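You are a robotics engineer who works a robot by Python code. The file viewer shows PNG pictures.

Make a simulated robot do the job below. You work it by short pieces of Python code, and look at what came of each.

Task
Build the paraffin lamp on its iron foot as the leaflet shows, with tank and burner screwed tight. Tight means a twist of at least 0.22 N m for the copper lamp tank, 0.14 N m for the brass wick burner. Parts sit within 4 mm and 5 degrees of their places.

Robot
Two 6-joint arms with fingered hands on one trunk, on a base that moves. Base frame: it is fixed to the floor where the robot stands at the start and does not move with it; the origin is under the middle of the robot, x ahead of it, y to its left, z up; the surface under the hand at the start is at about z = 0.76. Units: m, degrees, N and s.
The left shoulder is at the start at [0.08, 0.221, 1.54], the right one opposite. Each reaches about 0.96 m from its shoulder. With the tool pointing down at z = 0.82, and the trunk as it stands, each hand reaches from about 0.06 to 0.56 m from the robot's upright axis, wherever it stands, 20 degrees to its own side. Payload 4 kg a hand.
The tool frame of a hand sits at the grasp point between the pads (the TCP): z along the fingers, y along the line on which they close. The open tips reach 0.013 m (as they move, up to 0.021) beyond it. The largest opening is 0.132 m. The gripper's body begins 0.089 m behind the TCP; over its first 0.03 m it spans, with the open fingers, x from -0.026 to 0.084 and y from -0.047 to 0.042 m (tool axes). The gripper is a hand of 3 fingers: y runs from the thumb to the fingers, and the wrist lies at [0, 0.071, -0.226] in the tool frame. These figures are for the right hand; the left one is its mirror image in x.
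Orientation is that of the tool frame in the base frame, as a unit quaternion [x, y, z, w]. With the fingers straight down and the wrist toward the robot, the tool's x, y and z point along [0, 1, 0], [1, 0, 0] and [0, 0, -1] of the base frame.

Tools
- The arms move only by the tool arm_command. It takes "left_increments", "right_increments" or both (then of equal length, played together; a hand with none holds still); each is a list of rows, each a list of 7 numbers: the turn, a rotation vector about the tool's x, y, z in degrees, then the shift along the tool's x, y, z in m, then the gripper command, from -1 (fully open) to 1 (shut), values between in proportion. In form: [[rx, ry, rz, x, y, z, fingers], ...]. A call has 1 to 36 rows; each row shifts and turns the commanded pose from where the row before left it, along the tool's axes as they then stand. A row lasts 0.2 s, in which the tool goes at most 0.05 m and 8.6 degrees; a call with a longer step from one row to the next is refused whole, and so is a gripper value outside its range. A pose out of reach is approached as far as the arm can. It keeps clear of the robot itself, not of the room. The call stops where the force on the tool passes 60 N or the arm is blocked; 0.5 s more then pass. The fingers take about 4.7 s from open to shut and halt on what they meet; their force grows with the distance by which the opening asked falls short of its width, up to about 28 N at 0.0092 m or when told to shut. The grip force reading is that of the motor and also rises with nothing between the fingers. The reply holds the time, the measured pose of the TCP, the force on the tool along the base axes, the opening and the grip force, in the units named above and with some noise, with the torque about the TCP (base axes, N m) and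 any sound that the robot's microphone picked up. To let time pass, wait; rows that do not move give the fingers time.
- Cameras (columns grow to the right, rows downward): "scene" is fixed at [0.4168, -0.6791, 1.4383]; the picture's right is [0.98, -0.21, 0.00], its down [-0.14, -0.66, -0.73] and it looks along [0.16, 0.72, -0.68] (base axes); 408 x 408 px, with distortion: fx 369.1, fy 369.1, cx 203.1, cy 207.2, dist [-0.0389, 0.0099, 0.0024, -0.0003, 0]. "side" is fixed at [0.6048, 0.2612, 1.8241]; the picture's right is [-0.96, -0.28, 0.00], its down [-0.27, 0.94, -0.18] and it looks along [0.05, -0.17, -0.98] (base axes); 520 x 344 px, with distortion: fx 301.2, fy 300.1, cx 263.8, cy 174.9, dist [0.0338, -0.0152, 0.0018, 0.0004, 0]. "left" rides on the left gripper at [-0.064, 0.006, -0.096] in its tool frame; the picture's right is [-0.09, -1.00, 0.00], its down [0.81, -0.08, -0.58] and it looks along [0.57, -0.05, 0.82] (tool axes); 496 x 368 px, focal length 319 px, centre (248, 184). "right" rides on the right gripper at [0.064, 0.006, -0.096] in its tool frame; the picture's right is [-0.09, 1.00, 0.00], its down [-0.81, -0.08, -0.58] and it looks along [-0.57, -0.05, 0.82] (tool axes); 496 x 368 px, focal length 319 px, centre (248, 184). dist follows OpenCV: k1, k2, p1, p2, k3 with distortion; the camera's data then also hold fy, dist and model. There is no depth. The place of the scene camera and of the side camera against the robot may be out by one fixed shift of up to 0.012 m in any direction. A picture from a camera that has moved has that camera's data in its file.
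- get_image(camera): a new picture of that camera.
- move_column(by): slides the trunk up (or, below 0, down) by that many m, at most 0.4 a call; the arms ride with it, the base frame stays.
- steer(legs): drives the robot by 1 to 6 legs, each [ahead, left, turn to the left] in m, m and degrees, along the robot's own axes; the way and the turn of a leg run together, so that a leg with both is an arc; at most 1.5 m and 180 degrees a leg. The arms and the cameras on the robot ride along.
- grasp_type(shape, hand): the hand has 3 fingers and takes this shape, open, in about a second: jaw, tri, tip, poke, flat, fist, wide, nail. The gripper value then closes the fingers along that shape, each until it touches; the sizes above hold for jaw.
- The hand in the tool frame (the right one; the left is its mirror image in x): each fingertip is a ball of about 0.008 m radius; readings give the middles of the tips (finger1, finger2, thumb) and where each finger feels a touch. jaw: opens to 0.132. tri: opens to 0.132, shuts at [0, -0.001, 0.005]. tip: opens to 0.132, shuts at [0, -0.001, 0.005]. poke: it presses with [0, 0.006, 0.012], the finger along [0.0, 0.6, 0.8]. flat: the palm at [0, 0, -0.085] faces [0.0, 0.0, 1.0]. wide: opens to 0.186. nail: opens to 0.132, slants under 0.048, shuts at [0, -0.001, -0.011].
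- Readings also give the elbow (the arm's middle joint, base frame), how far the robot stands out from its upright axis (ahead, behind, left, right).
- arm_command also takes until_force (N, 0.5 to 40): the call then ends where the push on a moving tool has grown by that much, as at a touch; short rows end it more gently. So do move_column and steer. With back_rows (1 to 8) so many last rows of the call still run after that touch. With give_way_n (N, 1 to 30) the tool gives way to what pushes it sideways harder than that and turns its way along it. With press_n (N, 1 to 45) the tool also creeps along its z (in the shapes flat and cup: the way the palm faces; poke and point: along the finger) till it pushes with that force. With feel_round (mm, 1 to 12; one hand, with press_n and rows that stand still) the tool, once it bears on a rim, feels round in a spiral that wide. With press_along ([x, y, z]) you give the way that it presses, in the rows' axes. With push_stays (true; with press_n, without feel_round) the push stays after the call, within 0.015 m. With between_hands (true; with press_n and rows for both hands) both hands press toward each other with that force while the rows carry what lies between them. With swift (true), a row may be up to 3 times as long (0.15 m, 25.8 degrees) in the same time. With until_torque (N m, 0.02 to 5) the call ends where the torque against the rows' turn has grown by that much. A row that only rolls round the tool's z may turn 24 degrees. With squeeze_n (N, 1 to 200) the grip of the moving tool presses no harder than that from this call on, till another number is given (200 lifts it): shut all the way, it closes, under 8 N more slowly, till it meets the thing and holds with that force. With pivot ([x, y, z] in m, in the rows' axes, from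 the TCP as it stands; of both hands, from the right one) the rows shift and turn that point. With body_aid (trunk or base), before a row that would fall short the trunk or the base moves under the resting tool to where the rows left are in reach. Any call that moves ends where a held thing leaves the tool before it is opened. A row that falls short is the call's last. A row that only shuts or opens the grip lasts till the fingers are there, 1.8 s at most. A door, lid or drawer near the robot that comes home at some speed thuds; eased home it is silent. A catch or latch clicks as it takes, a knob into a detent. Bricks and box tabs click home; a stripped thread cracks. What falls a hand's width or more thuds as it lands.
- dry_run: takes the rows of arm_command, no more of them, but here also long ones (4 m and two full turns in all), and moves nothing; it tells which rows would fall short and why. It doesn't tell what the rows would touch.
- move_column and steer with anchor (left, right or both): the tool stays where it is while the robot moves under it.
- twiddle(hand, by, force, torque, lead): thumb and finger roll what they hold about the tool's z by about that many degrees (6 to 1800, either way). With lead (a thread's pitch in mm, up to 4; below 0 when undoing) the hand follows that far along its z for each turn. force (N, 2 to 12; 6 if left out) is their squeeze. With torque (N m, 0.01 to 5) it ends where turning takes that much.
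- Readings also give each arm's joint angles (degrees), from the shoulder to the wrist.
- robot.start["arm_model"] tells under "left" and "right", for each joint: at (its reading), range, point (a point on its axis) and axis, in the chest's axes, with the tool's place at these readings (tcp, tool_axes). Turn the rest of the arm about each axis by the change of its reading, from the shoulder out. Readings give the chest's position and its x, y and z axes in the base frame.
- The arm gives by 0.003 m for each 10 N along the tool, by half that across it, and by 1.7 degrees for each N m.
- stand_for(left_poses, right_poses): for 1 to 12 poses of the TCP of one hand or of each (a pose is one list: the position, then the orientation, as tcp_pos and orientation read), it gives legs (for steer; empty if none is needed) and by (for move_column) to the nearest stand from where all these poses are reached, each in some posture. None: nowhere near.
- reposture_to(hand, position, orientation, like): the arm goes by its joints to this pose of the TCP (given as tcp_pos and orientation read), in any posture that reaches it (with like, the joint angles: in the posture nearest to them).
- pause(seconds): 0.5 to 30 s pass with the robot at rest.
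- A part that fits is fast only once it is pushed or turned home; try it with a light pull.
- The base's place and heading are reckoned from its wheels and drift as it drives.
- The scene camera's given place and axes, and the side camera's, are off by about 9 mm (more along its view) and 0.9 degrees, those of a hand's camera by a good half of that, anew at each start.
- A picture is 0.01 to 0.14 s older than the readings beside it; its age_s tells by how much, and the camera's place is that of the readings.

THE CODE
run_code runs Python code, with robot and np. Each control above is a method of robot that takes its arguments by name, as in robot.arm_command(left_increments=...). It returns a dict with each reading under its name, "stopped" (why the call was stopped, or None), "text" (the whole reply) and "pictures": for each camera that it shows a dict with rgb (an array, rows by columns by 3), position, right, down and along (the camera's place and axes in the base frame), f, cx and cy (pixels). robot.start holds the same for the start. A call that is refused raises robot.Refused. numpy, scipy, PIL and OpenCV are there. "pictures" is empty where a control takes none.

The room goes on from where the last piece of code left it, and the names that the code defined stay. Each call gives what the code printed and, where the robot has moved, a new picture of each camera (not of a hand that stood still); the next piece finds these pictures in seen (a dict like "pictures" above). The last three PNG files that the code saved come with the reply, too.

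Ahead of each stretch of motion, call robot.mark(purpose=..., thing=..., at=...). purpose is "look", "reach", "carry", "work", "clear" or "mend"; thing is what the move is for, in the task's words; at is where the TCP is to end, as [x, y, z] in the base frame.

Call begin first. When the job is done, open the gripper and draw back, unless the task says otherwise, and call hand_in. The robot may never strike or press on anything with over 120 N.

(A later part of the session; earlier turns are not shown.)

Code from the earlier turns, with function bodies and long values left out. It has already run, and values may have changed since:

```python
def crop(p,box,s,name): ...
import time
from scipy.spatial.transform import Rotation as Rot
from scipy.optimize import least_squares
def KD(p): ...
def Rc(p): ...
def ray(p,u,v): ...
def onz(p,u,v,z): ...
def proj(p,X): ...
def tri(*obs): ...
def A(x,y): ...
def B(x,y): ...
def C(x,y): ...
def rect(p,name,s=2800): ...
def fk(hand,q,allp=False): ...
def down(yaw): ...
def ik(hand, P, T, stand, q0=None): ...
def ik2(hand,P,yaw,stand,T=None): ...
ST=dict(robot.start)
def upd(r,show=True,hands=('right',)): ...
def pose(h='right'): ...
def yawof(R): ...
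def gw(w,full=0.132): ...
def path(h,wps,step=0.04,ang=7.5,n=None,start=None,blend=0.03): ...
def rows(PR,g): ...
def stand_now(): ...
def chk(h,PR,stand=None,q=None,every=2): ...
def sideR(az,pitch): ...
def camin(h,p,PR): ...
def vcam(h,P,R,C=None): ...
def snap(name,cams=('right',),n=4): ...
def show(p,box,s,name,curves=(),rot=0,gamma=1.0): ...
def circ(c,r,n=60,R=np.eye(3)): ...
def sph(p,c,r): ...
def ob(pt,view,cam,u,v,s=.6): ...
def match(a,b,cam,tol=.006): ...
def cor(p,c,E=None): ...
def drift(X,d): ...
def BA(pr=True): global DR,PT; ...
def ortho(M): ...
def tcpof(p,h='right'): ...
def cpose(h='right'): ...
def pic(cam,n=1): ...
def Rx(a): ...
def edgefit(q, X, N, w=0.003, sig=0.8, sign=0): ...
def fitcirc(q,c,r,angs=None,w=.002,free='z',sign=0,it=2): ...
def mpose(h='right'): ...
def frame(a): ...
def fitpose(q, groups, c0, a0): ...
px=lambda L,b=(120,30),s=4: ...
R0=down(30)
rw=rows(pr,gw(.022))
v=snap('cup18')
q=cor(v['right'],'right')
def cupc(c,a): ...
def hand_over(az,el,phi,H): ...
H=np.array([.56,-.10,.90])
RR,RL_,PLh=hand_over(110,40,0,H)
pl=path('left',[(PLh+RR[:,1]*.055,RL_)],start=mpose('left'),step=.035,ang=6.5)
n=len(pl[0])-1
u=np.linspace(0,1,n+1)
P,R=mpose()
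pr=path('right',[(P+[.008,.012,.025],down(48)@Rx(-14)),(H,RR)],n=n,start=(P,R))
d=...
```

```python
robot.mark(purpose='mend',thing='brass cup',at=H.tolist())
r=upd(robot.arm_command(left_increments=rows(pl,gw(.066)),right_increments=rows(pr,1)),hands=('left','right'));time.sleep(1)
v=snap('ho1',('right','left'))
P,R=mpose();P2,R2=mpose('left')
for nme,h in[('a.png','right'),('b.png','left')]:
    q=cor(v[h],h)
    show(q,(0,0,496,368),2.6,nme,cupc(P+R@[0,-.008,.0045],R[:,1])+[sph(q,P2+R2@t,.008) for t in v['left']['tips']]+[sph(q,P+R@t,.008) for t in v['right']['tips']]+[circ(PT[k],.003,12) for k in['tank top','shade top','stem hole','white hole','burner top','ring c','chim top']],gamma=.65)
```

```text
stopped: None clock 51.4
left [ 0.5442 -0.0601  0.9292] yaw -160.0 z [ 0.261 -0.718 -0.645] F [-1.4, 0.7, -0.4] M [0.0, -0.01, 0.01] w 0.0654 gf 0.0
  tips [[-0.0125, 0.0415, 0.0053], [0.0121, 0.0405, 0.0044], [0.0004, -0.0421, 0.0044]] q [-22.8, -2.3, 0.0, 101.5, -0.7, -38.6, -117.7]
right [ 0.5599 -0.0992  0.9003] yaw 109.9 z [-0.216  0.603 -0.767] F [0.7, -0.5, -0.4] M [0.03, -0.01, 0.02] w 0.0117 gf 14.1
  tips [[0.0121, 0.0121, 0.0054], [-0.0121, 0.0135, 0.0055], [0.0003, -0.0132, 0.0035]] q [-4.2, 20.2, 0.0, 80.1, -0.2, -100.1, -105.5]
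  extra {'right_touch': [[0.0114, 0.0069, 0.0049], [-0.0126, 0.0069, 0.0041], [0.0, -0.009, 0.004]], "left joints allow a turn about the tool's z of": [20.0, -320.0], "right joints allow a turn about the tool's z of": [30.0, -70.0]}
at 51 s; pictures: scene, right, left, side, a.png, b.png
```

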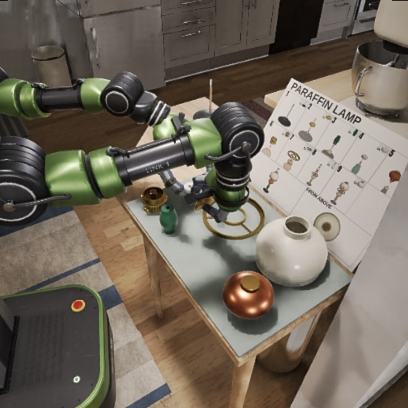

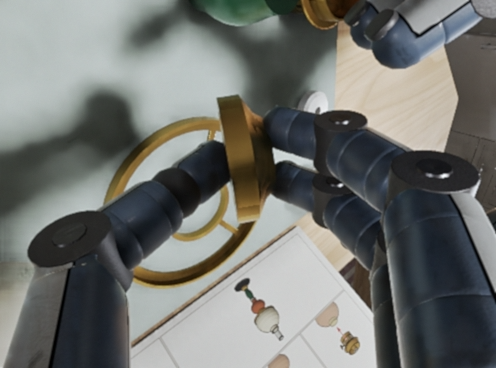

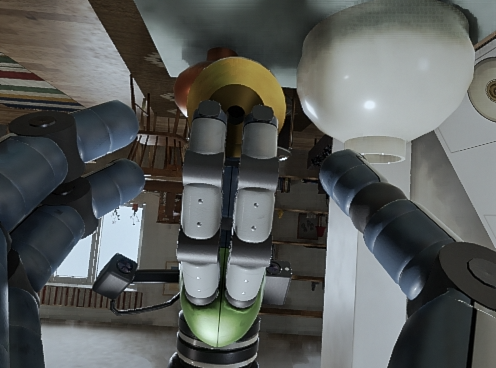

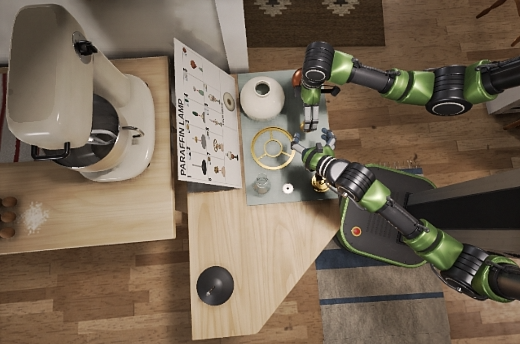

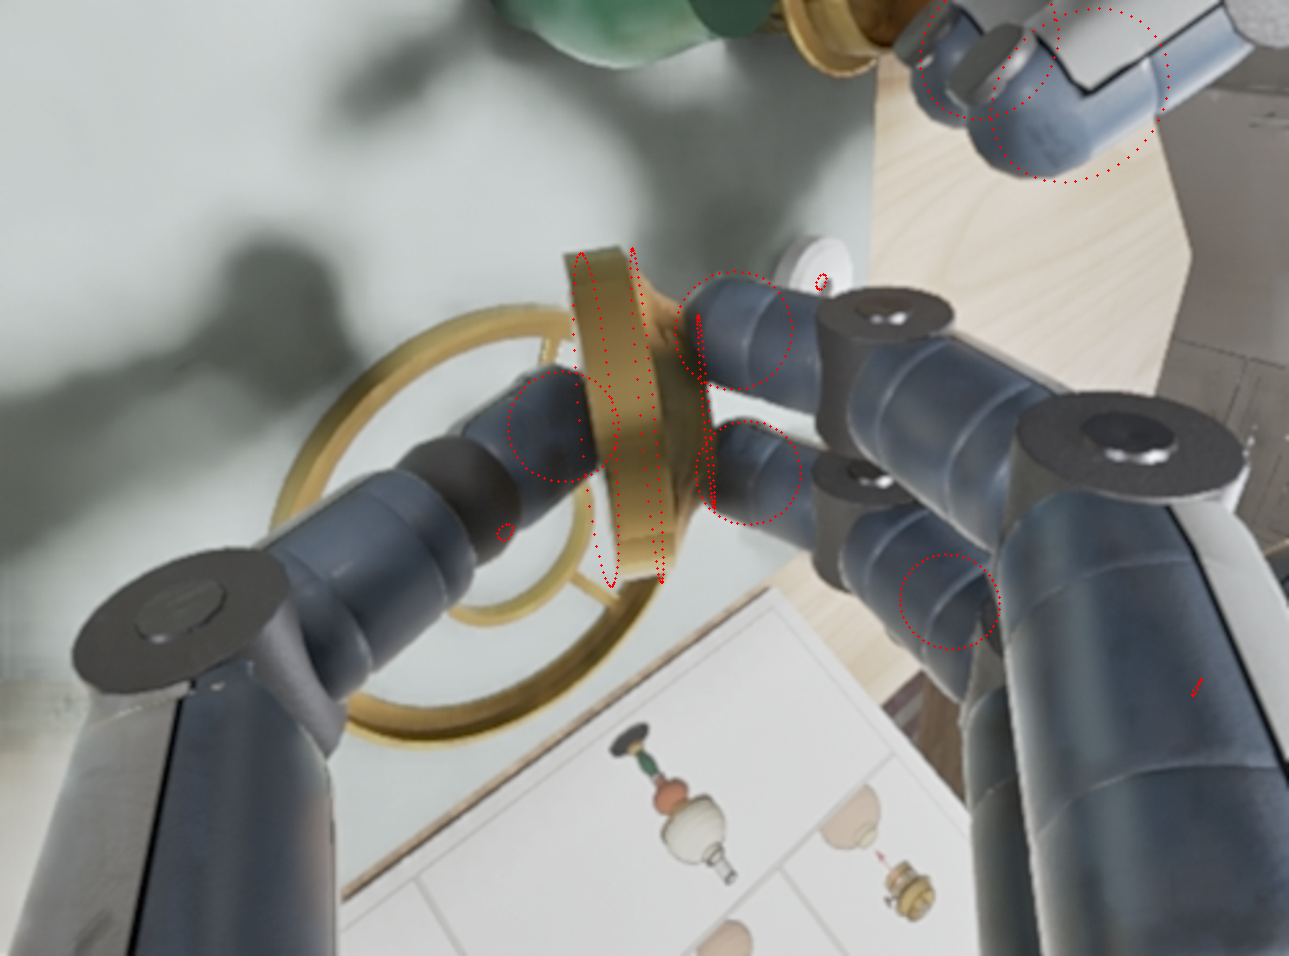

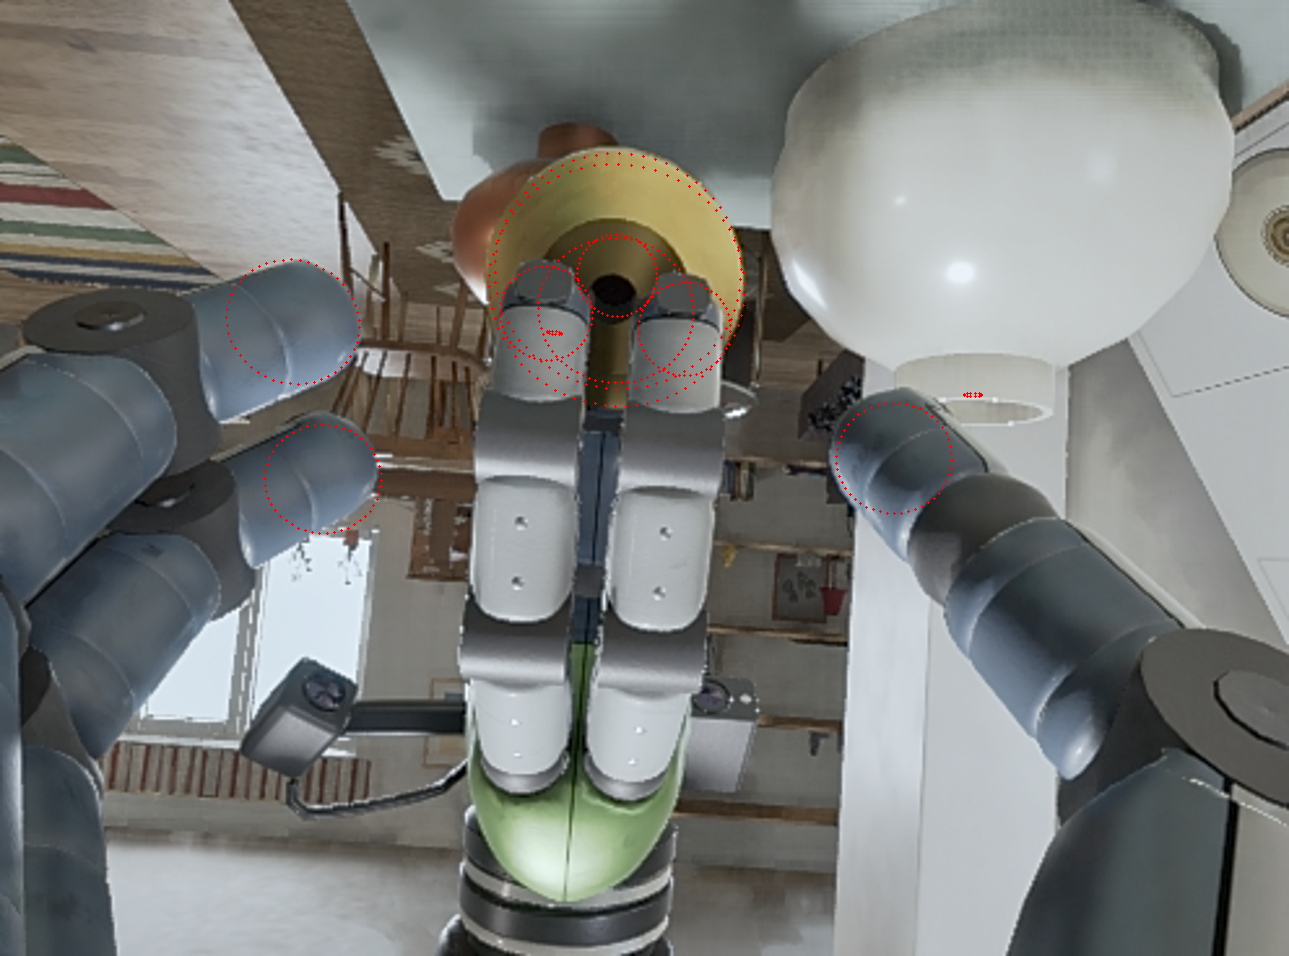

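```python
qr,ql=cor(v['right'],'right'),cor(v['left'],'left')
p26=lambda L:np.array(L)/2.6
def fitpose2(sets,c0,a0):
    F=frame(a0)
    def ax(x): a=F@[x[3],x[4],1];return a/np.linalg.norm(a)
    def f(x):
        a=ax(x);res=[]
        for q,h,r_,pxs in sets:
            if r_==0: res+=list(2*(proj(q,x[:3]+h*a)[0]-pxs[0]));continue
            C_=proj(q,circ(x[:3]+h*a,r_,720,frame(a)))
            for p in pxs:
                i=np.linalg.norm(C_-p,axis=1).argmin();t=C_[(i+1)%720]-C_[i-1];t/=np.linalg.norm(t);e=p-C_[i];res.append(t[0]*e[1]-t[1]*e[0])
        return np.array(res)
    s=least_squares(f,np.r_[c0,0,0],x_scale=[.001]*3+[.05]*2,loss='soft_l1',f_scale=.7)
    return s.x[:3],ax(s.x),np.abs(s.fun).mean()
sets=[(qr,0,.024,p26([(565,254),(580,350),(600,470),(623,583)])),(qr,.0072,.024,p26([(620,247),(642,320),(660,410),(671,500),(675,572)])),(qr,.0156,.014,p26([(711,440)])),
(ql,.0156,0,p26([(614,292)])),(ql,.0156,.014,p26([(615,219),(555,250),(672,252)])),(ql,0,.024,p26([(615,146)])),(ql,.0072,.024,p26([(486,280),(745,285)]))]
a0=R@[.04,1,.07]
for ss in(sets[:3],sets):
    c,a,e=fitpose2(ss,P+R@[0,-.008,.0045],a0);print(c,a,e,'R:',R.T@(c-P),R.T@a,'L:',R2.T@(c-P2),R2.T@a)
show(qr,(170,60,330,260),5,'a.png',cupc(c,a),gamma=.6);show(ql,(170,40,310,180),7,'b.png',cupc(c,a),gamma=.6)
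```

```text
[ 0.5596 -0.1033  0.8935] [-0.3282  0.7249  0.6056] 1.104808240596069 R: [ 0.0019 -0.0072  0.0024] [0.0623 0.9971 0.043 ] L: [0.0019 0.0013 0.0586] [-0.0484  0.0619 -0.9969]
[ 0.5609 -0.1025  0.8907] [-0.295   0.8027  0.5183] 0.9465311075789895 R: [ 0.0004 -0.0088  0.0048] [0.0049 0.9887 0.1498] L: [-0.0004 -0.0001  0.0602] [-0.1549  0.0041 -0.9879]
at 51 s; pictures: a.png, b.png
```

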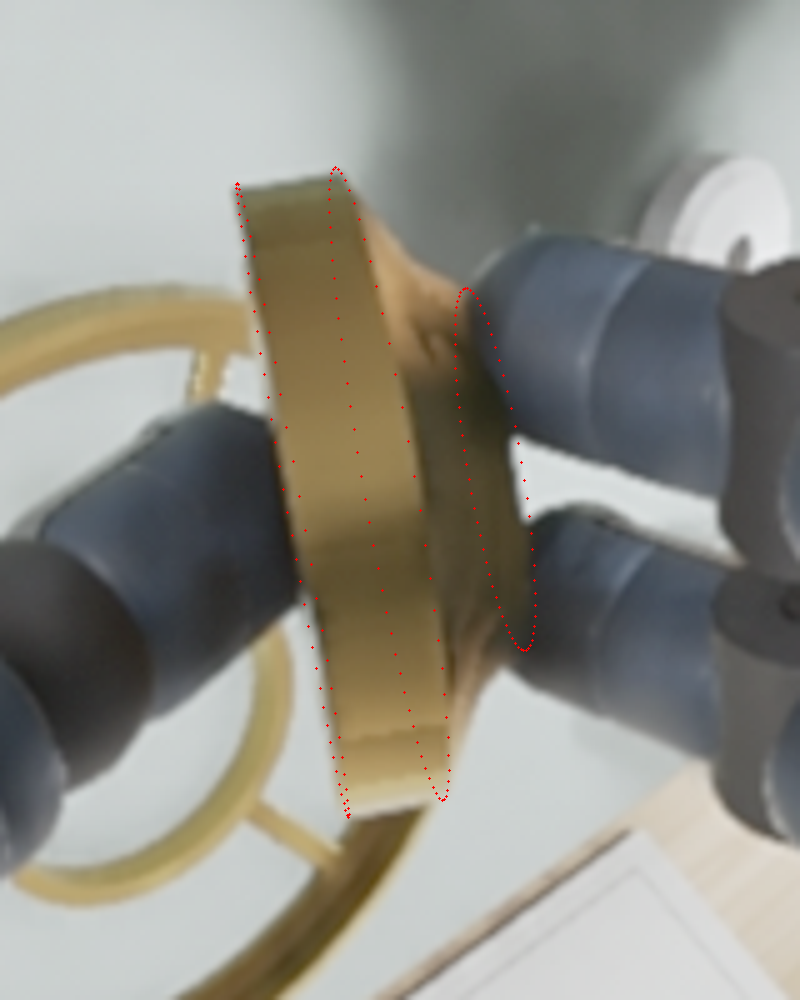

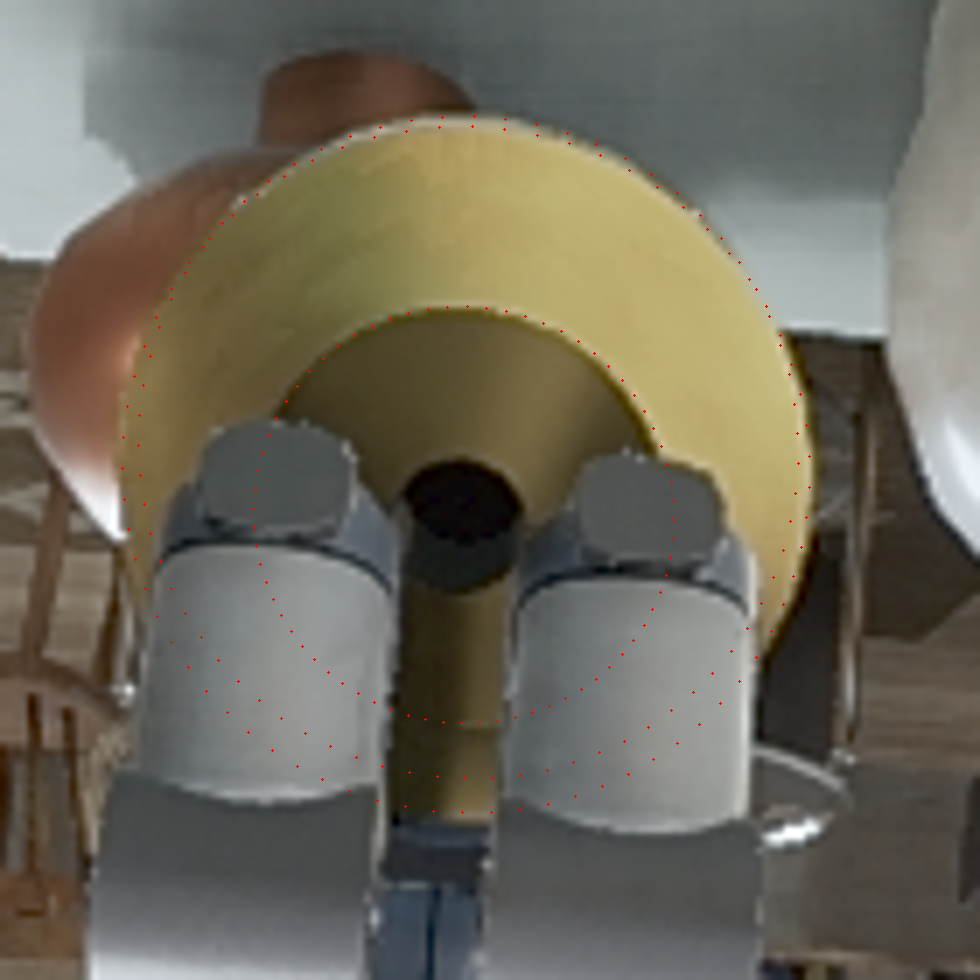

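```python
p7=lambda L:np.array(L)/7+[170,40]
sl=[(ql,.0156,0,p7([(463,526)])),(ql,.0156,.014,p7([(465,307),(290,400),(650,430),(450,730)])),(ql,0,.024,p7([(465,113)])),(ql,.0072,.024,p7([(118,430),(818,480),(455,822)]))]
c1,a1,e=fitpose2(sl,c,a0);print(e,'L:',R2.T@(c1-P2),R2.T@a1)
c,a,e=fitpose2(sets[:3]+sl,c,a0);print(e,'R:',R.T@(c-P),R.T@a,'L:',R2.T@(c-P2),R2.T@a)
a=R@[.055,1,.06];a/=np.linalg.norm(a)
z=-a;x=R2[:,0]-z*(R2[:,0]@z);x/=np.linalg.norm(x);RT=np.array([x,np.cross(z,x),z]).T
PTg=c+a*(.002+.0047)-.0005*RT[:,1]
pl=path('left',[(PTg,RT)],step=.008,start=(P2,R2))
robot.mark(purpose='mend',thing='brass cup',at=PTg.tolist())
r=upd(robot.arm_command(left_increments=rows(pl,gw(.056)),until_force=4),hands=('left','right'));time.sleep(1)
v=snap('ho2',('right','left'))
P2,R2=mpose('left');print(R2.T@(c-P2),R2.T@a)
for nme,h in[('a.png','right'),('b.png','left')]:
    q=cor(v[h],h)
    show(q,(80,0,420,300),3.4,nme,cupc(c,a)+[sph(q,P2+R2@t,.008) for t in v['left']['tips']],gamma=.65)
```

```text
0.2822180591288525 L: [-0.0013 -0.0003  0.0576] [-0.1572  0.0165 -0.9874]
1.2211934320672604 R: [-0.0004 -0.0074  0.0063] [0.0647 0.9962 0.058 ] L: [-0.0019 -0.001   0.0588] [-0.0634  0.0642 -0.9959]
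stopped: None clock 54.2
left [ 0.5586 -0.094   0.8943] yaw -157.7 z [ 0.324 -0.736 -0.594] F [0.2, 0.0, 0.0] M [0.01, 0.02, 0.02] w 0.0558 gf 0.2
  tips [[-0.0117, 0.0358, 0.0063], [0.0115, 0.0357, 0.0061], [-0.0003, -0.0367, 0.004]] q [-27.5, 0.0, 0.0, 90.8, -13.3, -27.0, -102.1]
right [ 0.5601 -0.0993  0.9002] yaw 109.9 z [-0.216  0.603 -0.767] F [-0.8, -0.4, -0.1] M [0.01, -0.03, 0.05] w 0.0118 gf 14.1
  tips [[0.0121, 0.0121, 0.0054], [-0.0121, 0.0135, 0.0055], [0.0003, -0.0132, 0.0035]] q [-4.2, 20.2, 0.0, 80.1, -0.2, -100.1, -105.5]
  extra {'right_touch': [[0.0107, 0.0075, 0.0037], [-0.0117, 0.0073, 0.003], [0.0006, -0.0088, 0.0041]], "left joints allow a turn about the tool's z of": [10.0, -320.0]}
[0.0007 0.0009 0.008 ] [-0.0018 -0.0006 -1.    ]
at 54 s; pictures: scene, left, side, a.png, b.png
```

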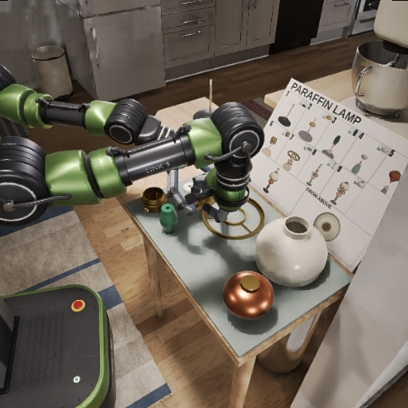

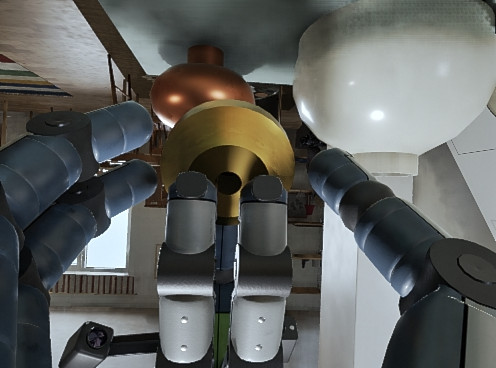

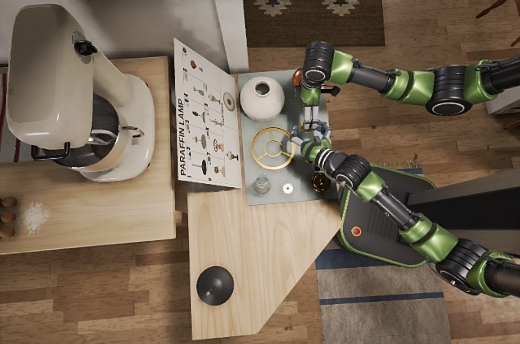

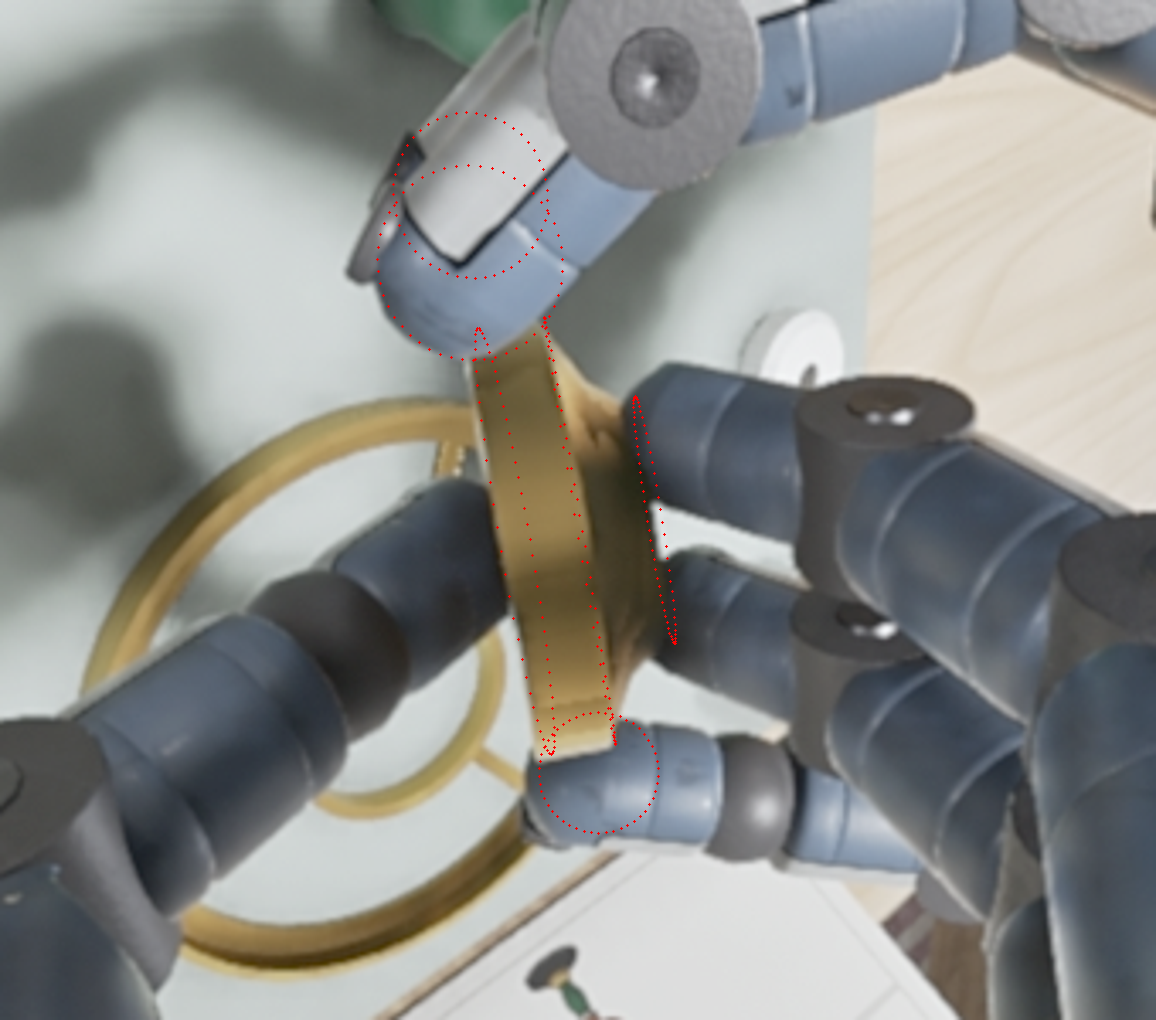

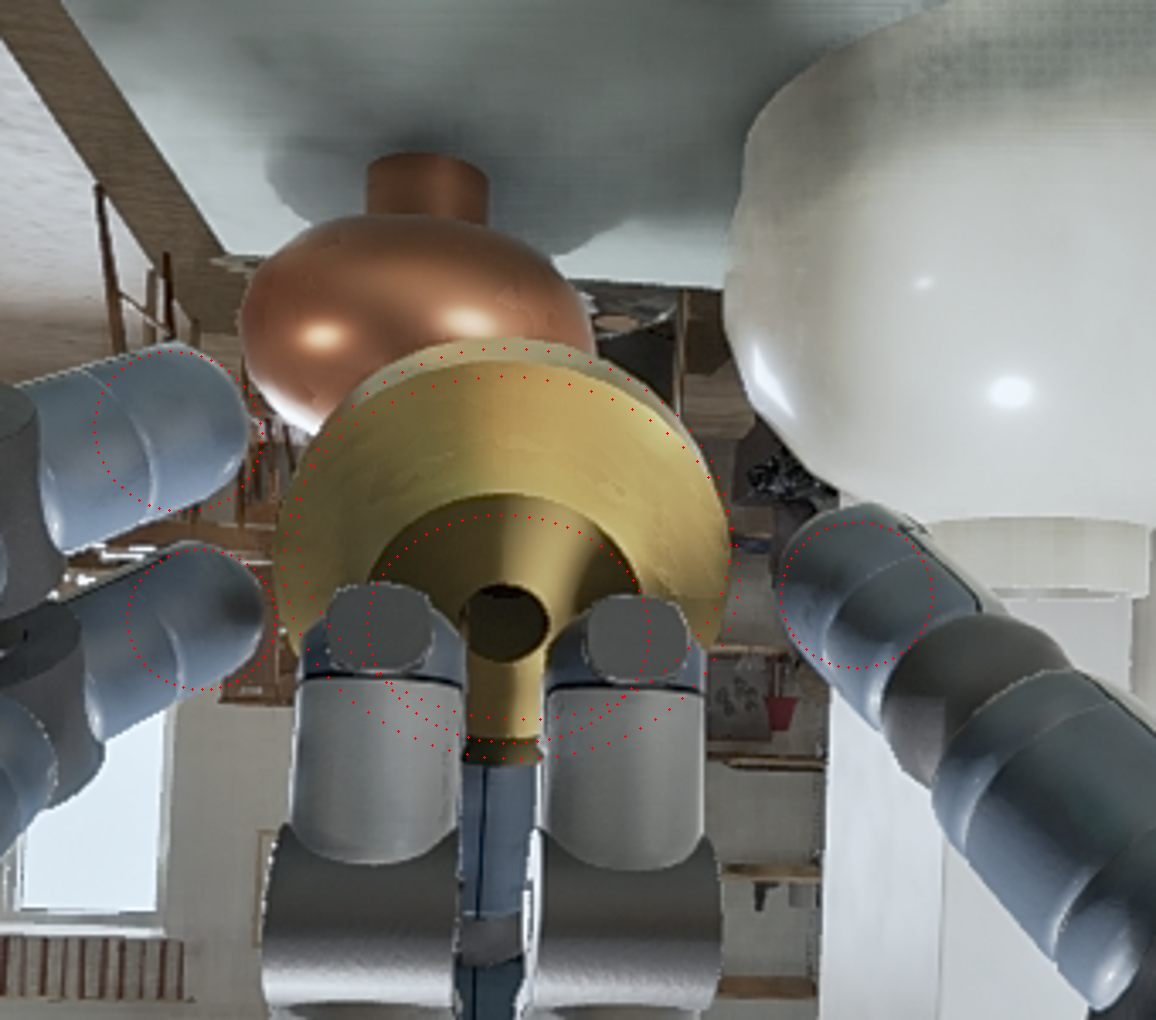

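```python
gL=gw(.028)
r=upd(robot.arm_command(left_increments=[[0,0,0,-.0007,0,0,gL],[0,0,0,0,0,0,gL],[0,0,0,0,0,0,gL]],squeeze_n=14),hands=('left','right'));time.sleep(1)
v=snap('ho3',('right','left'))
for nme,h in[('a.png','right'),('b.png','left')]:
    show(v[h],(80,0,420,300),3,nme,gamma=.65)
```

```text
stopped: None clock 55.3
left [ 0.5586 -0.0935  0.8929] yaw -157.7 z [ 0.325 -0.738 -0.592] F [-0.3, -1.7, -0.4] M [0.01, 0.0, -0.04] w 0.04 gf 14.2
  tips [[-0.0124, 0.0255, 0.0052], [0.012, 0.0289, 0.0051], [-0.0003, -0.0276, 0.0025]] q [-27.4, 0.0, 0.0, 90.6, -13.2, -26.7, -102.4]
right [ 0.5601 -0.0989  0.9005] yaw 109.7 z [-0.216  0.604 -0.767] F [0.2, 1.2, -0.7] M [0.01, 0.04, 0.04] w 0.0119 gf 14.4
  tips [[0.0121, 0.0121, 0.0054], [-0.0121, 0.0135, 0.0055], [0.0003, -0.0132, 0.0035]] q [-4.3, 20.2, 0.0, 80.1, -0.1, -100.1, -105.5]
  extra {'left_mean force': [-0.18, -1.79, -0.24], 'left_touch': [[-0.0078, 0.0215, 0.004], [0.0111, 0.0232, 0.0052], [0.0003, -0.0211, 0.0034]], 'right_mean force': [-0.42, 1.07, 0.07], 'right_touch': [[0.0112, 0.007, 0.0038], [-0.0118, 0.0079, 0.0041], [0.0004, -0.009, 0.0031]], "left joints allow a turn about the tool's z of": [10.0, -320.0]}
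at 55 s; pictures: scene, left, side, a.png, b.png
```

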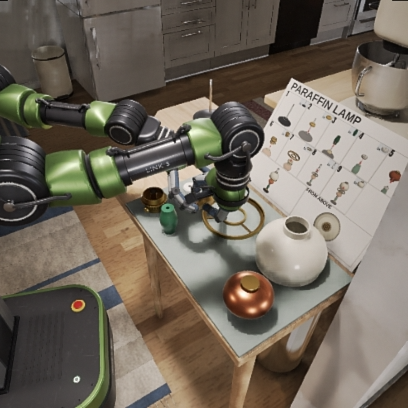

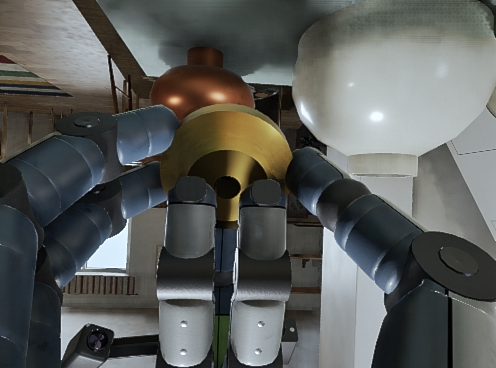

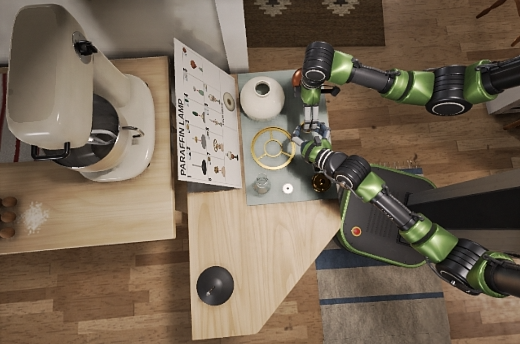

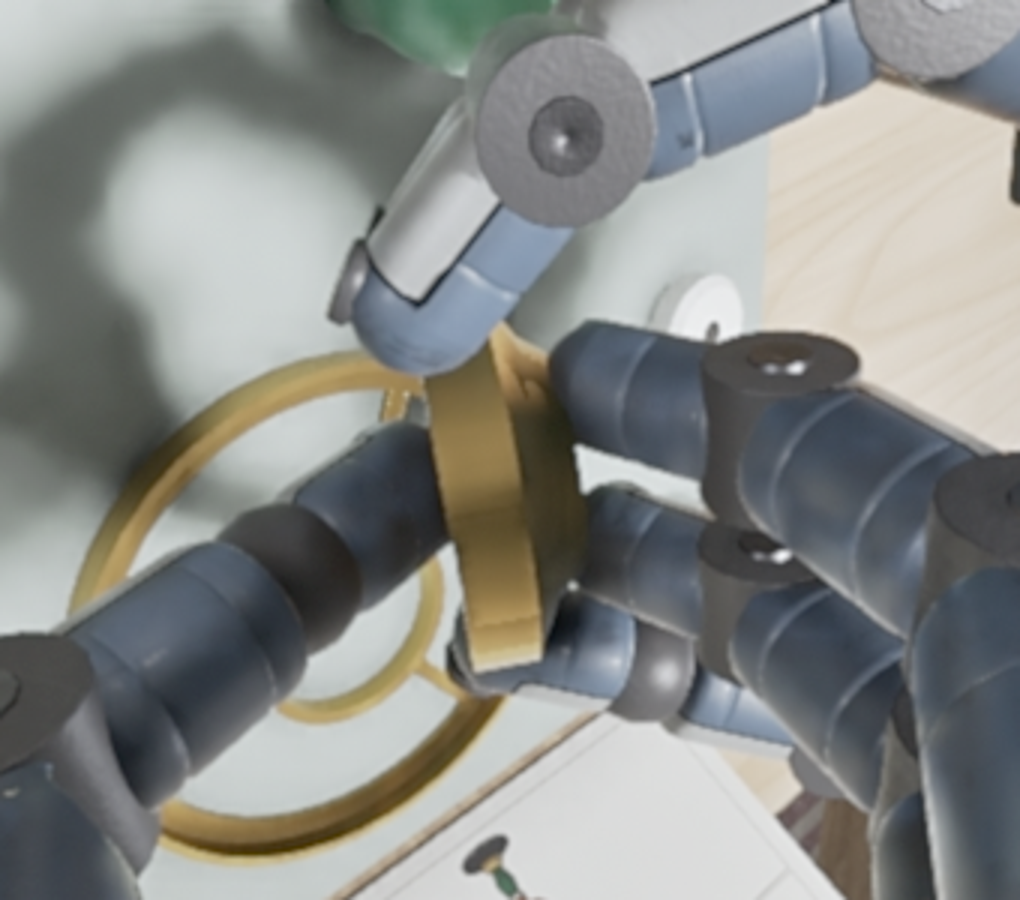

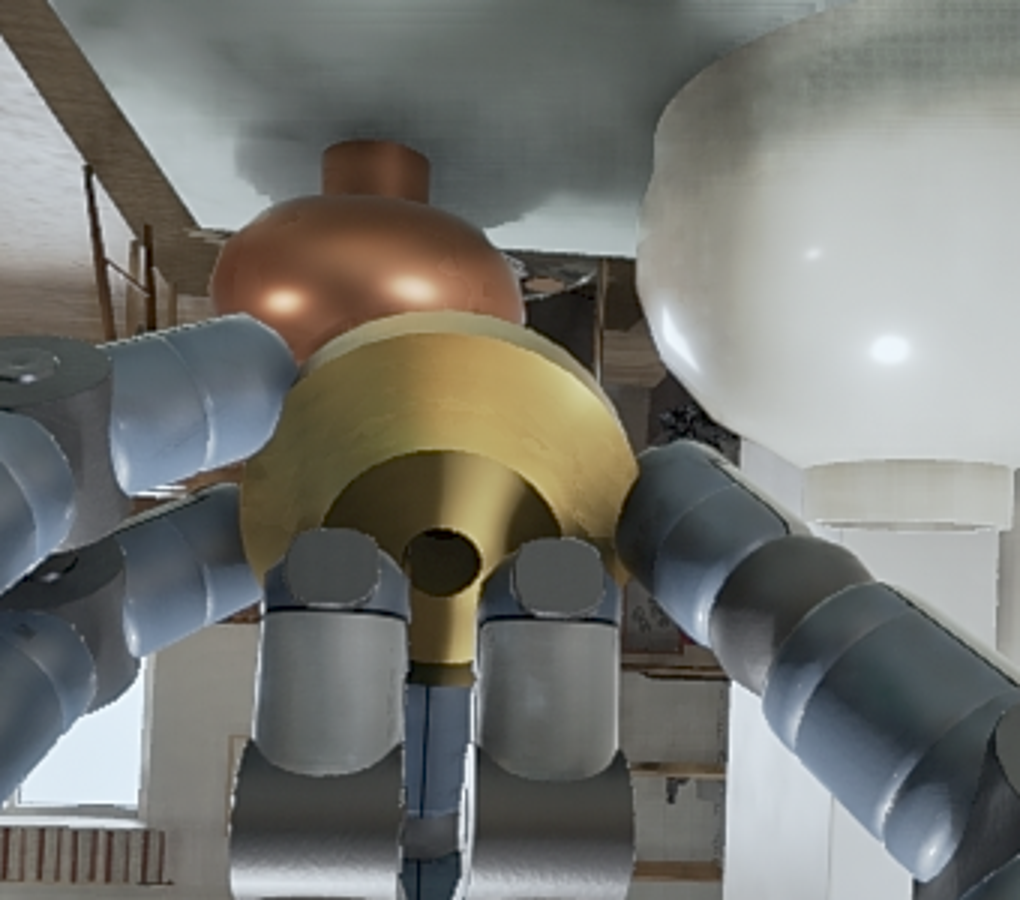

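```python
robot.mark(purpose='clear',thing='brass cup',at=[.575,-.14,.96])
r=upd(robot.arm_command(right_increments=[[0,0,0,0,0,0,gw(.034)]]),hands=('left','right'));time.sleep(1)
v=snap('ho4',('right','left'))
for nme,h in[('a.png','right'),('b.png','left')]:
    show(v[h],(130,60,330,260),5,nme,gamma=.65)
```

```text
stopped: None clock 56.6
left [ 0.5587 -0.0931  0.8931] yaw -157.7 z [ 0.326 -0.735 -0.594] F [-0.8, -0.6, 0.6] M [0.04, 0.02, 0.03] w 0.0394 gf 14.1
  tips [[-0.0124, 0.0255, 0.0052], [0.0117, 0.0291, 0.0055], [-0.0003, -0.0276, 0.0025]] q [-27.3, -0.1, 0.0, 90.7, -13.2, -26.8, -102.3]
right [ 0.5601 -0.0993  0.9005] yaw 109.9 z [-0.214  0.602 -0.769] F [0.0, 0.2, -0.7] M [0.02, 0.0, 0.0] w 0.0347 gf 0.2
  tips [[0.0116, 0.0259, 0.0047], [-0.0126, 0.0245, 0.0046], [0.0005, -0.0258, 0.0043]] q [-4.2, 20.2, 0.0, 80.2, -0.2, -100.1, -105.5]
  extra {'left_mean force': [-0.41, -0.55, 0.11], 'left_touch': [[-0.0079, 0.0221, 0.0042], [0.0103, 0.0227, 0.0056], [-0.0003, -0.0211, 0.0028]], 'right_mean force': [0.1, 0.48, 0.16], "right joints allow a turn about the tool's z of": [30.0, -70.0]}
at 57 s; pictures: scene, right, side, a.png, b.png
```

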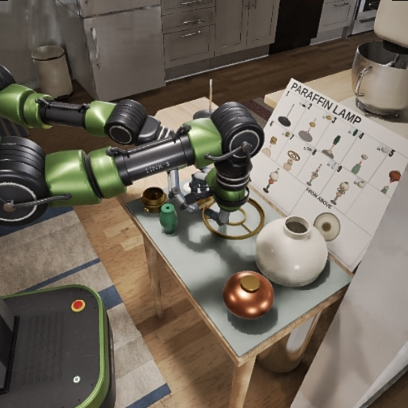

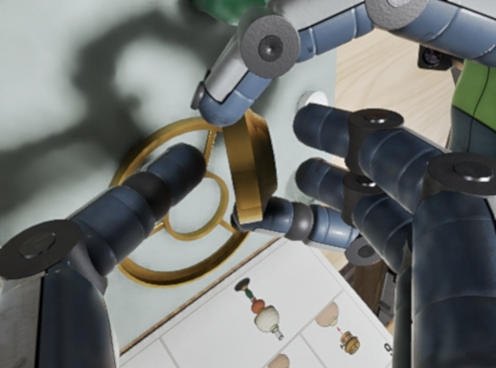

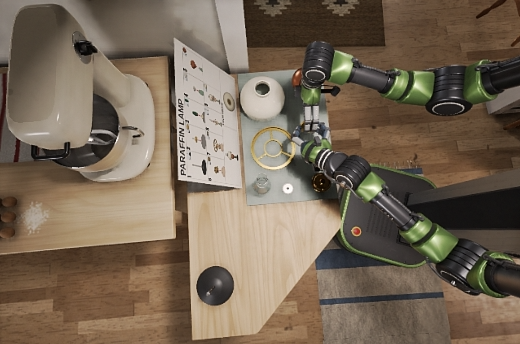

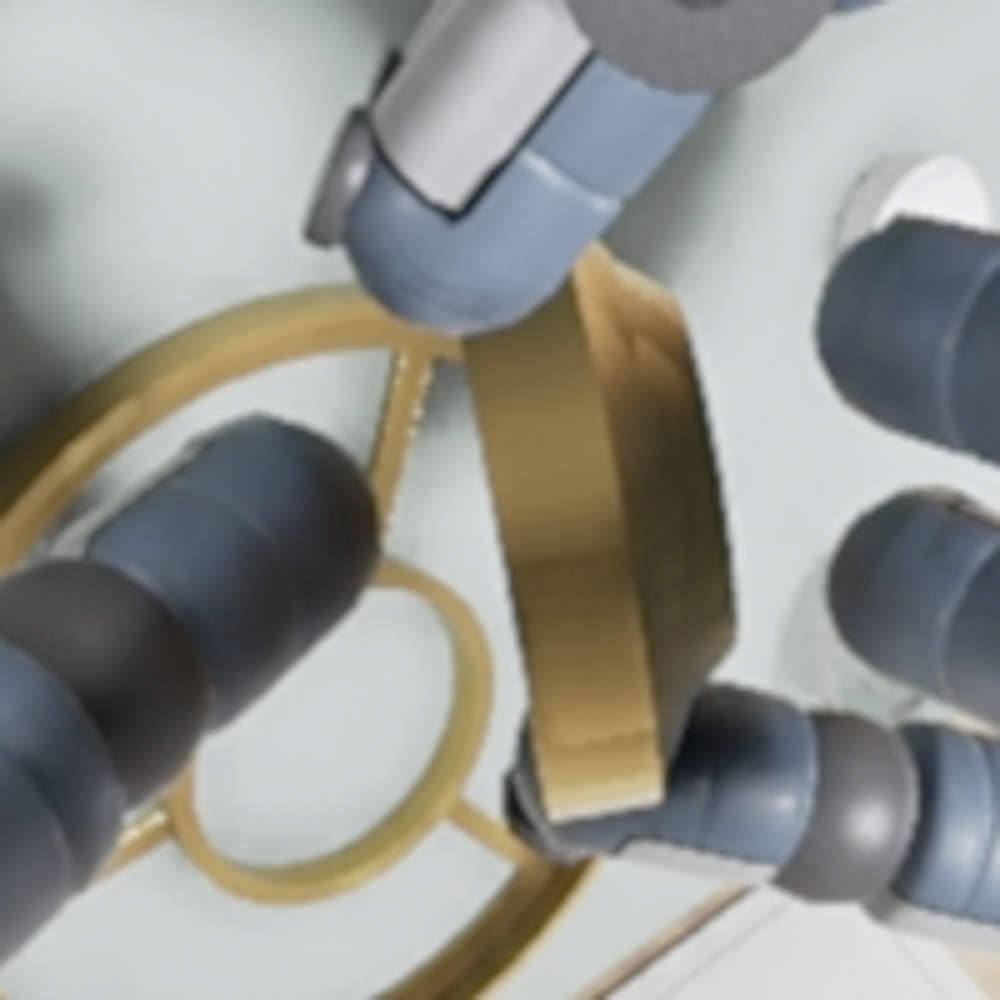

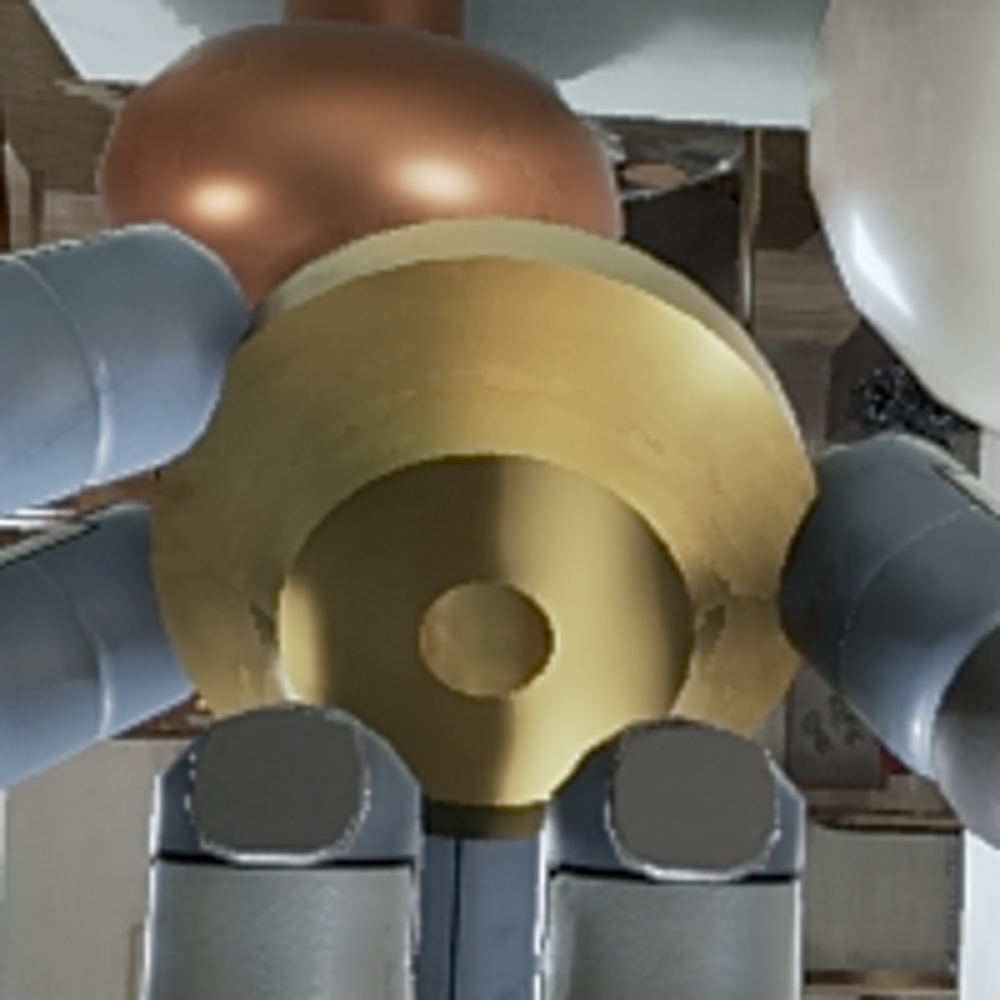

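```python
def cat(*prs):
    return np.vstack([prs[0][0]]+[p[0][1:] for p in prs[1:]]),Rot.concatenate([prs[0][1]]+[p[1][1:] for p in prs[1:]])
def hold(P,R,n): return np.tile(P,(n+1,1)),Rot.from_matrix([R]*(n+1))
def smooth(PR,k=1):
    P,R=PR;P=P.copy();M=R.as_matrix()
    for _ in range(k):
        P[1:-1]=(P[:-2]+2*P[1:-1]+P[2:])/4;M[1:-1]=[ortho(m) for m in M[:-2]+2*M[1:-1]+M[2:]]
    return P,Rot.from_matrix(M)
P,R=mpose();P2,R2=mpose('left')
RLr=down(-133);rod=np.array([.7089,.4735,.912])
tl=np.r_[rod[:2],1.03]-RLr@[.0035,0,0]
pl=smooth(cat(hold(P2,R2,3),path('left',[([.545,-.03,.96],down(-158)@Rot.from_euler('y',-40,degrees=True).as_matrix()),([.58,.15,1.03],down(-150)@Rot.from_euler('y',-15,degrees=True).as_matrix()),(tl,RLr)],step=.035,ang=6,start=(P2,R2))),2)
print((down(-158)@Rot.from_euler('y',-40,degrees=True).as_matrix())[:,2],R2[:,2])
```

```text
[-0.2408  0.596  -0.766 ] [ 0.3253 -0.7357 -0.5941]
at 57 s; pictures: none, as the robot has not moved
```

```python
def Ry(a): return Rot.from_euler('y',a,degrees=True).as_matrix()
pl=smooth(cat(hold(P2,R2,4),path('left',[([.545,-.03,.96],down(-158)@Ry(42)),([.58,.15,1.03],down(-150)@Ry(18)),(tl,RLr)],step=.035,ang=6,start=(P2,R2))),1)
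n=len(pl[0])-1
Pw=P-.07*R[:,2]
pr=cat(path('right',[(Pw,R)],n=5,start=(P,R)),path('right',[([.55,-.14,.975],down(105)@Rx(-22))],n=10,start=(Pw,R)),path('right',[([.4854,-.0424,.96],down(110))],n=n-15,start=(np.array([.55,-.14,.975]),down(105)@Rx(-22))))
pr=smooth(pr,1)
q=chk('left',pl);chk('right',pr,every=4)
for z in[.99,.93,.87,.82]: print(z,ik('left',[*tl[:2],z],RLr,(0,0,0,1.396),q))
d=robot.dry_run(left_increments=rows(pl,gL),right_increments=rows(pr,gw(.034)))['text'];print(n,d)
```

```text
0 [ 0.559 -0.094  0.894] [ -27.    0.    0.   91.  -12.  -28. -103.] 0.0
2 [ 0.559 -0.094  0.894] [ -27.    0.    0.   91.  -12.  -28. -103.] 0.0
4 [ 0.559 -0.091  0.897] [ -27.   -0.    0.   92.  -12.  -29. -104.] 0.0
6 [ 0.551 -0.059  0.93 ] [ -24.   -1.    0.  102.   -7.  -42. -114.] 0.0
8 [ 0.55  -0.007  0.968] [ -20.   -0.    0.  111.   -5.  -58. -122.] 0.0
10 [0.561 0.054 0.993] [ -14.    3.    0.  115.   -6.  -70. -129.] 0.0
12 [0.573 0.116 1.017] [  -9.    8.    0.  116.   -9.  -80. -136.] 0.0
14 [0.591 0.178 1.03 ] [  -3.   13.    0.  113.  -11.  -85. -142.] 0.0
16 [0.615 0.241 1.03 ] [   3.   17.    0.  108.  -11.  -85. -147.] 0.0
18 [0.64  0.304 1.03 ] [   8.   23.    0.  100.  -12.  -84. -150.] 0.0
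20 [0.664 0.366 1.03 ] [  13.   29.    0.   91.  -13.  -82. -152.] 0.0
22 [0.688 0.429 1.03 ] [  17.   36.    0.   79.  -16.  -78. -153.] 0.0
24 [0.706 0.476 1.03 ] [  19.   42.    0.   68.  -18.  -74. -153.] 0.0
0 [ 0.56  -0.099  0.9  ] [  -4.   20.    0.   80.   -0. -101. -105.] 0.0
4 [ 0.573 -0.135  0.946] [  -0.   23.    0.   84.   -0. -107. -109.] 0.0
8 [ 0.568 -0.141  0.96 ] [  -1.   22.    0.   89.   -5. -110. -109.] 0.0
12 [ 0.557 -0.14   0.969] [  -5.   20.    0.   95.  -14. -112. -107.] 0.0
16 [ 0.545 -0.132  0.974] [  -9.   18.    0.  100.  -22. -114. -105.] 0.0
20 [ 0.514 -0.085  0.967] [ -21.   14.    0.  103.  -34. -115. -101.] 0.004
21 [ 0.506 -0.073  0.965] [ -25.   14.    0.  103.  -37. -115. -100.] 0.013
22 [ 0.498 -0.061  0.963] [ -28.   13.    0.  103.  -40. -115.  -99.] 0.024
23 [ 0.49  -0.05   0.961] [ -31.   13.    0.  102.  -42. -115.  -98.] 0.034
24 [ 0.485 -0.042  0.96 ] [ -33.   13.    0.  102.  -44. -115.  -97.] 0.042
0.99 (array([  19.4008,   41.6156,    0.    ,   67.4816,  -18.146 ,  -73.4662,
       -152.8873]), np.float64(6.7284183460608e-15))
0.93 (array([  19.4069,   39.8804,    0.    ,   60.5045,  -19.1965,  -65.2089,
       -149.9146]), np.float64(2.454770949554482e-10))
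0.87 (array([  19.413 ,   40.0722,    0.    ,   50.158 ,  -21.1864,  -55.6721,
       -145.8956]), np.float64(2.6235919839371194e-11))
0.82 (array([  19.418 ,   42.9619,    0.    ,   36.3822,  -24.6719,  -45.6353,
       -140.4227]), np.float64(7.653451268148231e-11))
24 right hand would fall short: row 23 (row 23: joint 5 at its end (1 is at the shoulder); short by 0.013 m and 2.0 degrees; no clear posture reaches the last pose from here; it does with the base 0.0 m ahead and 0.1 to the left; it does with the tool turned by [28.0, 10.0, 0.0] degrees about the base axes; with body_aid the robot looks for a place from which the rows are in reach)
left fingertips at the last pose, as now bent (base frame): [[0.677, 0.466, 1.023], [0.693, 0.447, 1.022], [0.722, 0.496, 1.025]]
right fingertips at the last pose, as now bent (base frame): [[0.465, -0.023, 0.954], [0.487, -0.015, 0.954], [0.493, -0.067, 0.955]]
at 57 s; pictures: scene, side
```

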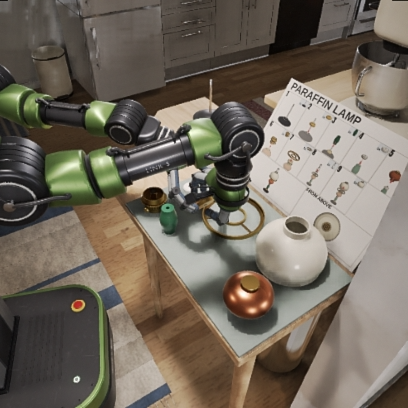

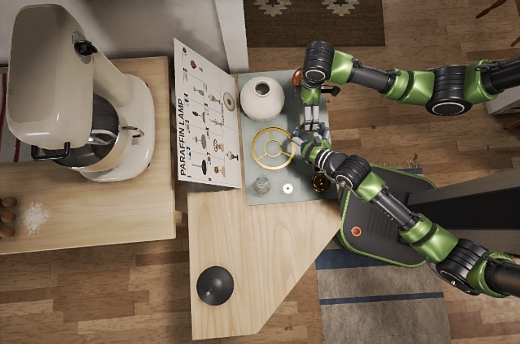

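```python
m=(np.array([.55,-.14,.975]),down(120)@Rx(-22))
pr=smooth(cat(path('right',[(Pw,R)],n=5,start=(P,R)),path('right',[m],n=10,start=(Pw,R)),path('right',[([.4854,-.0424,.96],down(140))],n=n-15,start=m)),1)
rr=rows(pr,gw(.06))
for x in rr[:5]: x[6]=gw(.034)
d=robot.dry_run(left_increments=rows(pl,gL),right_increments=rr)['text'];print(n,d)
if 'short' not in d:
    robot.mark(purpose='carry',thing='brass cup',at=[.707,.476,.82])
    r=upd(robot.arm_command(left_increments=rows(pl,gL),right_increments=rr),hands=('left','right'));time.sleep(1)
    v=snap('rod1',('right','left','scene','side'))
    for nme,h in[('a.png','right'),('b.png','left')]:
        show(cor(v[h],h),(100,0,400,260),4,nme,[circ(PT[k],.004,20) for k in['rod top','rod base','stem hole','white hole','burner top']],gamma=.65)
```

```text
24 every row is in reach
left fingertips at the last pose, as now bent (base frame): [[0.677, 0.466, 1.023], [0.693, 0.447, 1.022], [0.722, 0.496, 1.025]]
right fingertips at the last pose, as now bent (base frame): [[0.458, -0.036, 0.954], [0.473, -0.017, 0.954], [0.505, -0.059, 0.955]]
stopped: None clock 62.6
left [0.7053 0.4756 1.0276] yaw -132.7 z [ 0.    -0.004 -1.   ] F [-0.4, -0.7, -1.4] M [-0.01, 0.02, 0.03] w 0.0392 gf 13.9
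  tips [[-0.0124, 0.0255, 0.0052], [0.0121, 0.027, 0.0049], [0.0008, -0.0277, 0.0029]] q [19.6, 40.6, 0.0, 69.4, -17.9, -74.1, -152.9]
right [ 0.4843 -0.0416  0.9594] yaw 140.3 z [-0.002 -0.001 -1.   ] F [-1.2, 0.4, -0.9] M [-0.04, -0.02, -0.03] w 0.0597 gf 0.1
  tips [[0.0125, 0.0377, 0.005], [-0.0109, 0.038, 0.0052], [0.0001, -0.0388, 0.0039]] q [-32.7, 7.8, 0.0, 108.5, -38.5, -99.4, -119.9]
  extra {'left_touch': [[-0.008, 0.0212, 0.0052], [0.0108, 0.0231, 0.0065], [0.0002, -0.0211, 0.0021]], "left joints allow a turn about the tool's z of": [10.0, -80.0], "right joints allow a turn about the tool's z of": [20.0, -50.0]}
at 63 s; pictures: scene, right, left, side, a.png, b.png
```

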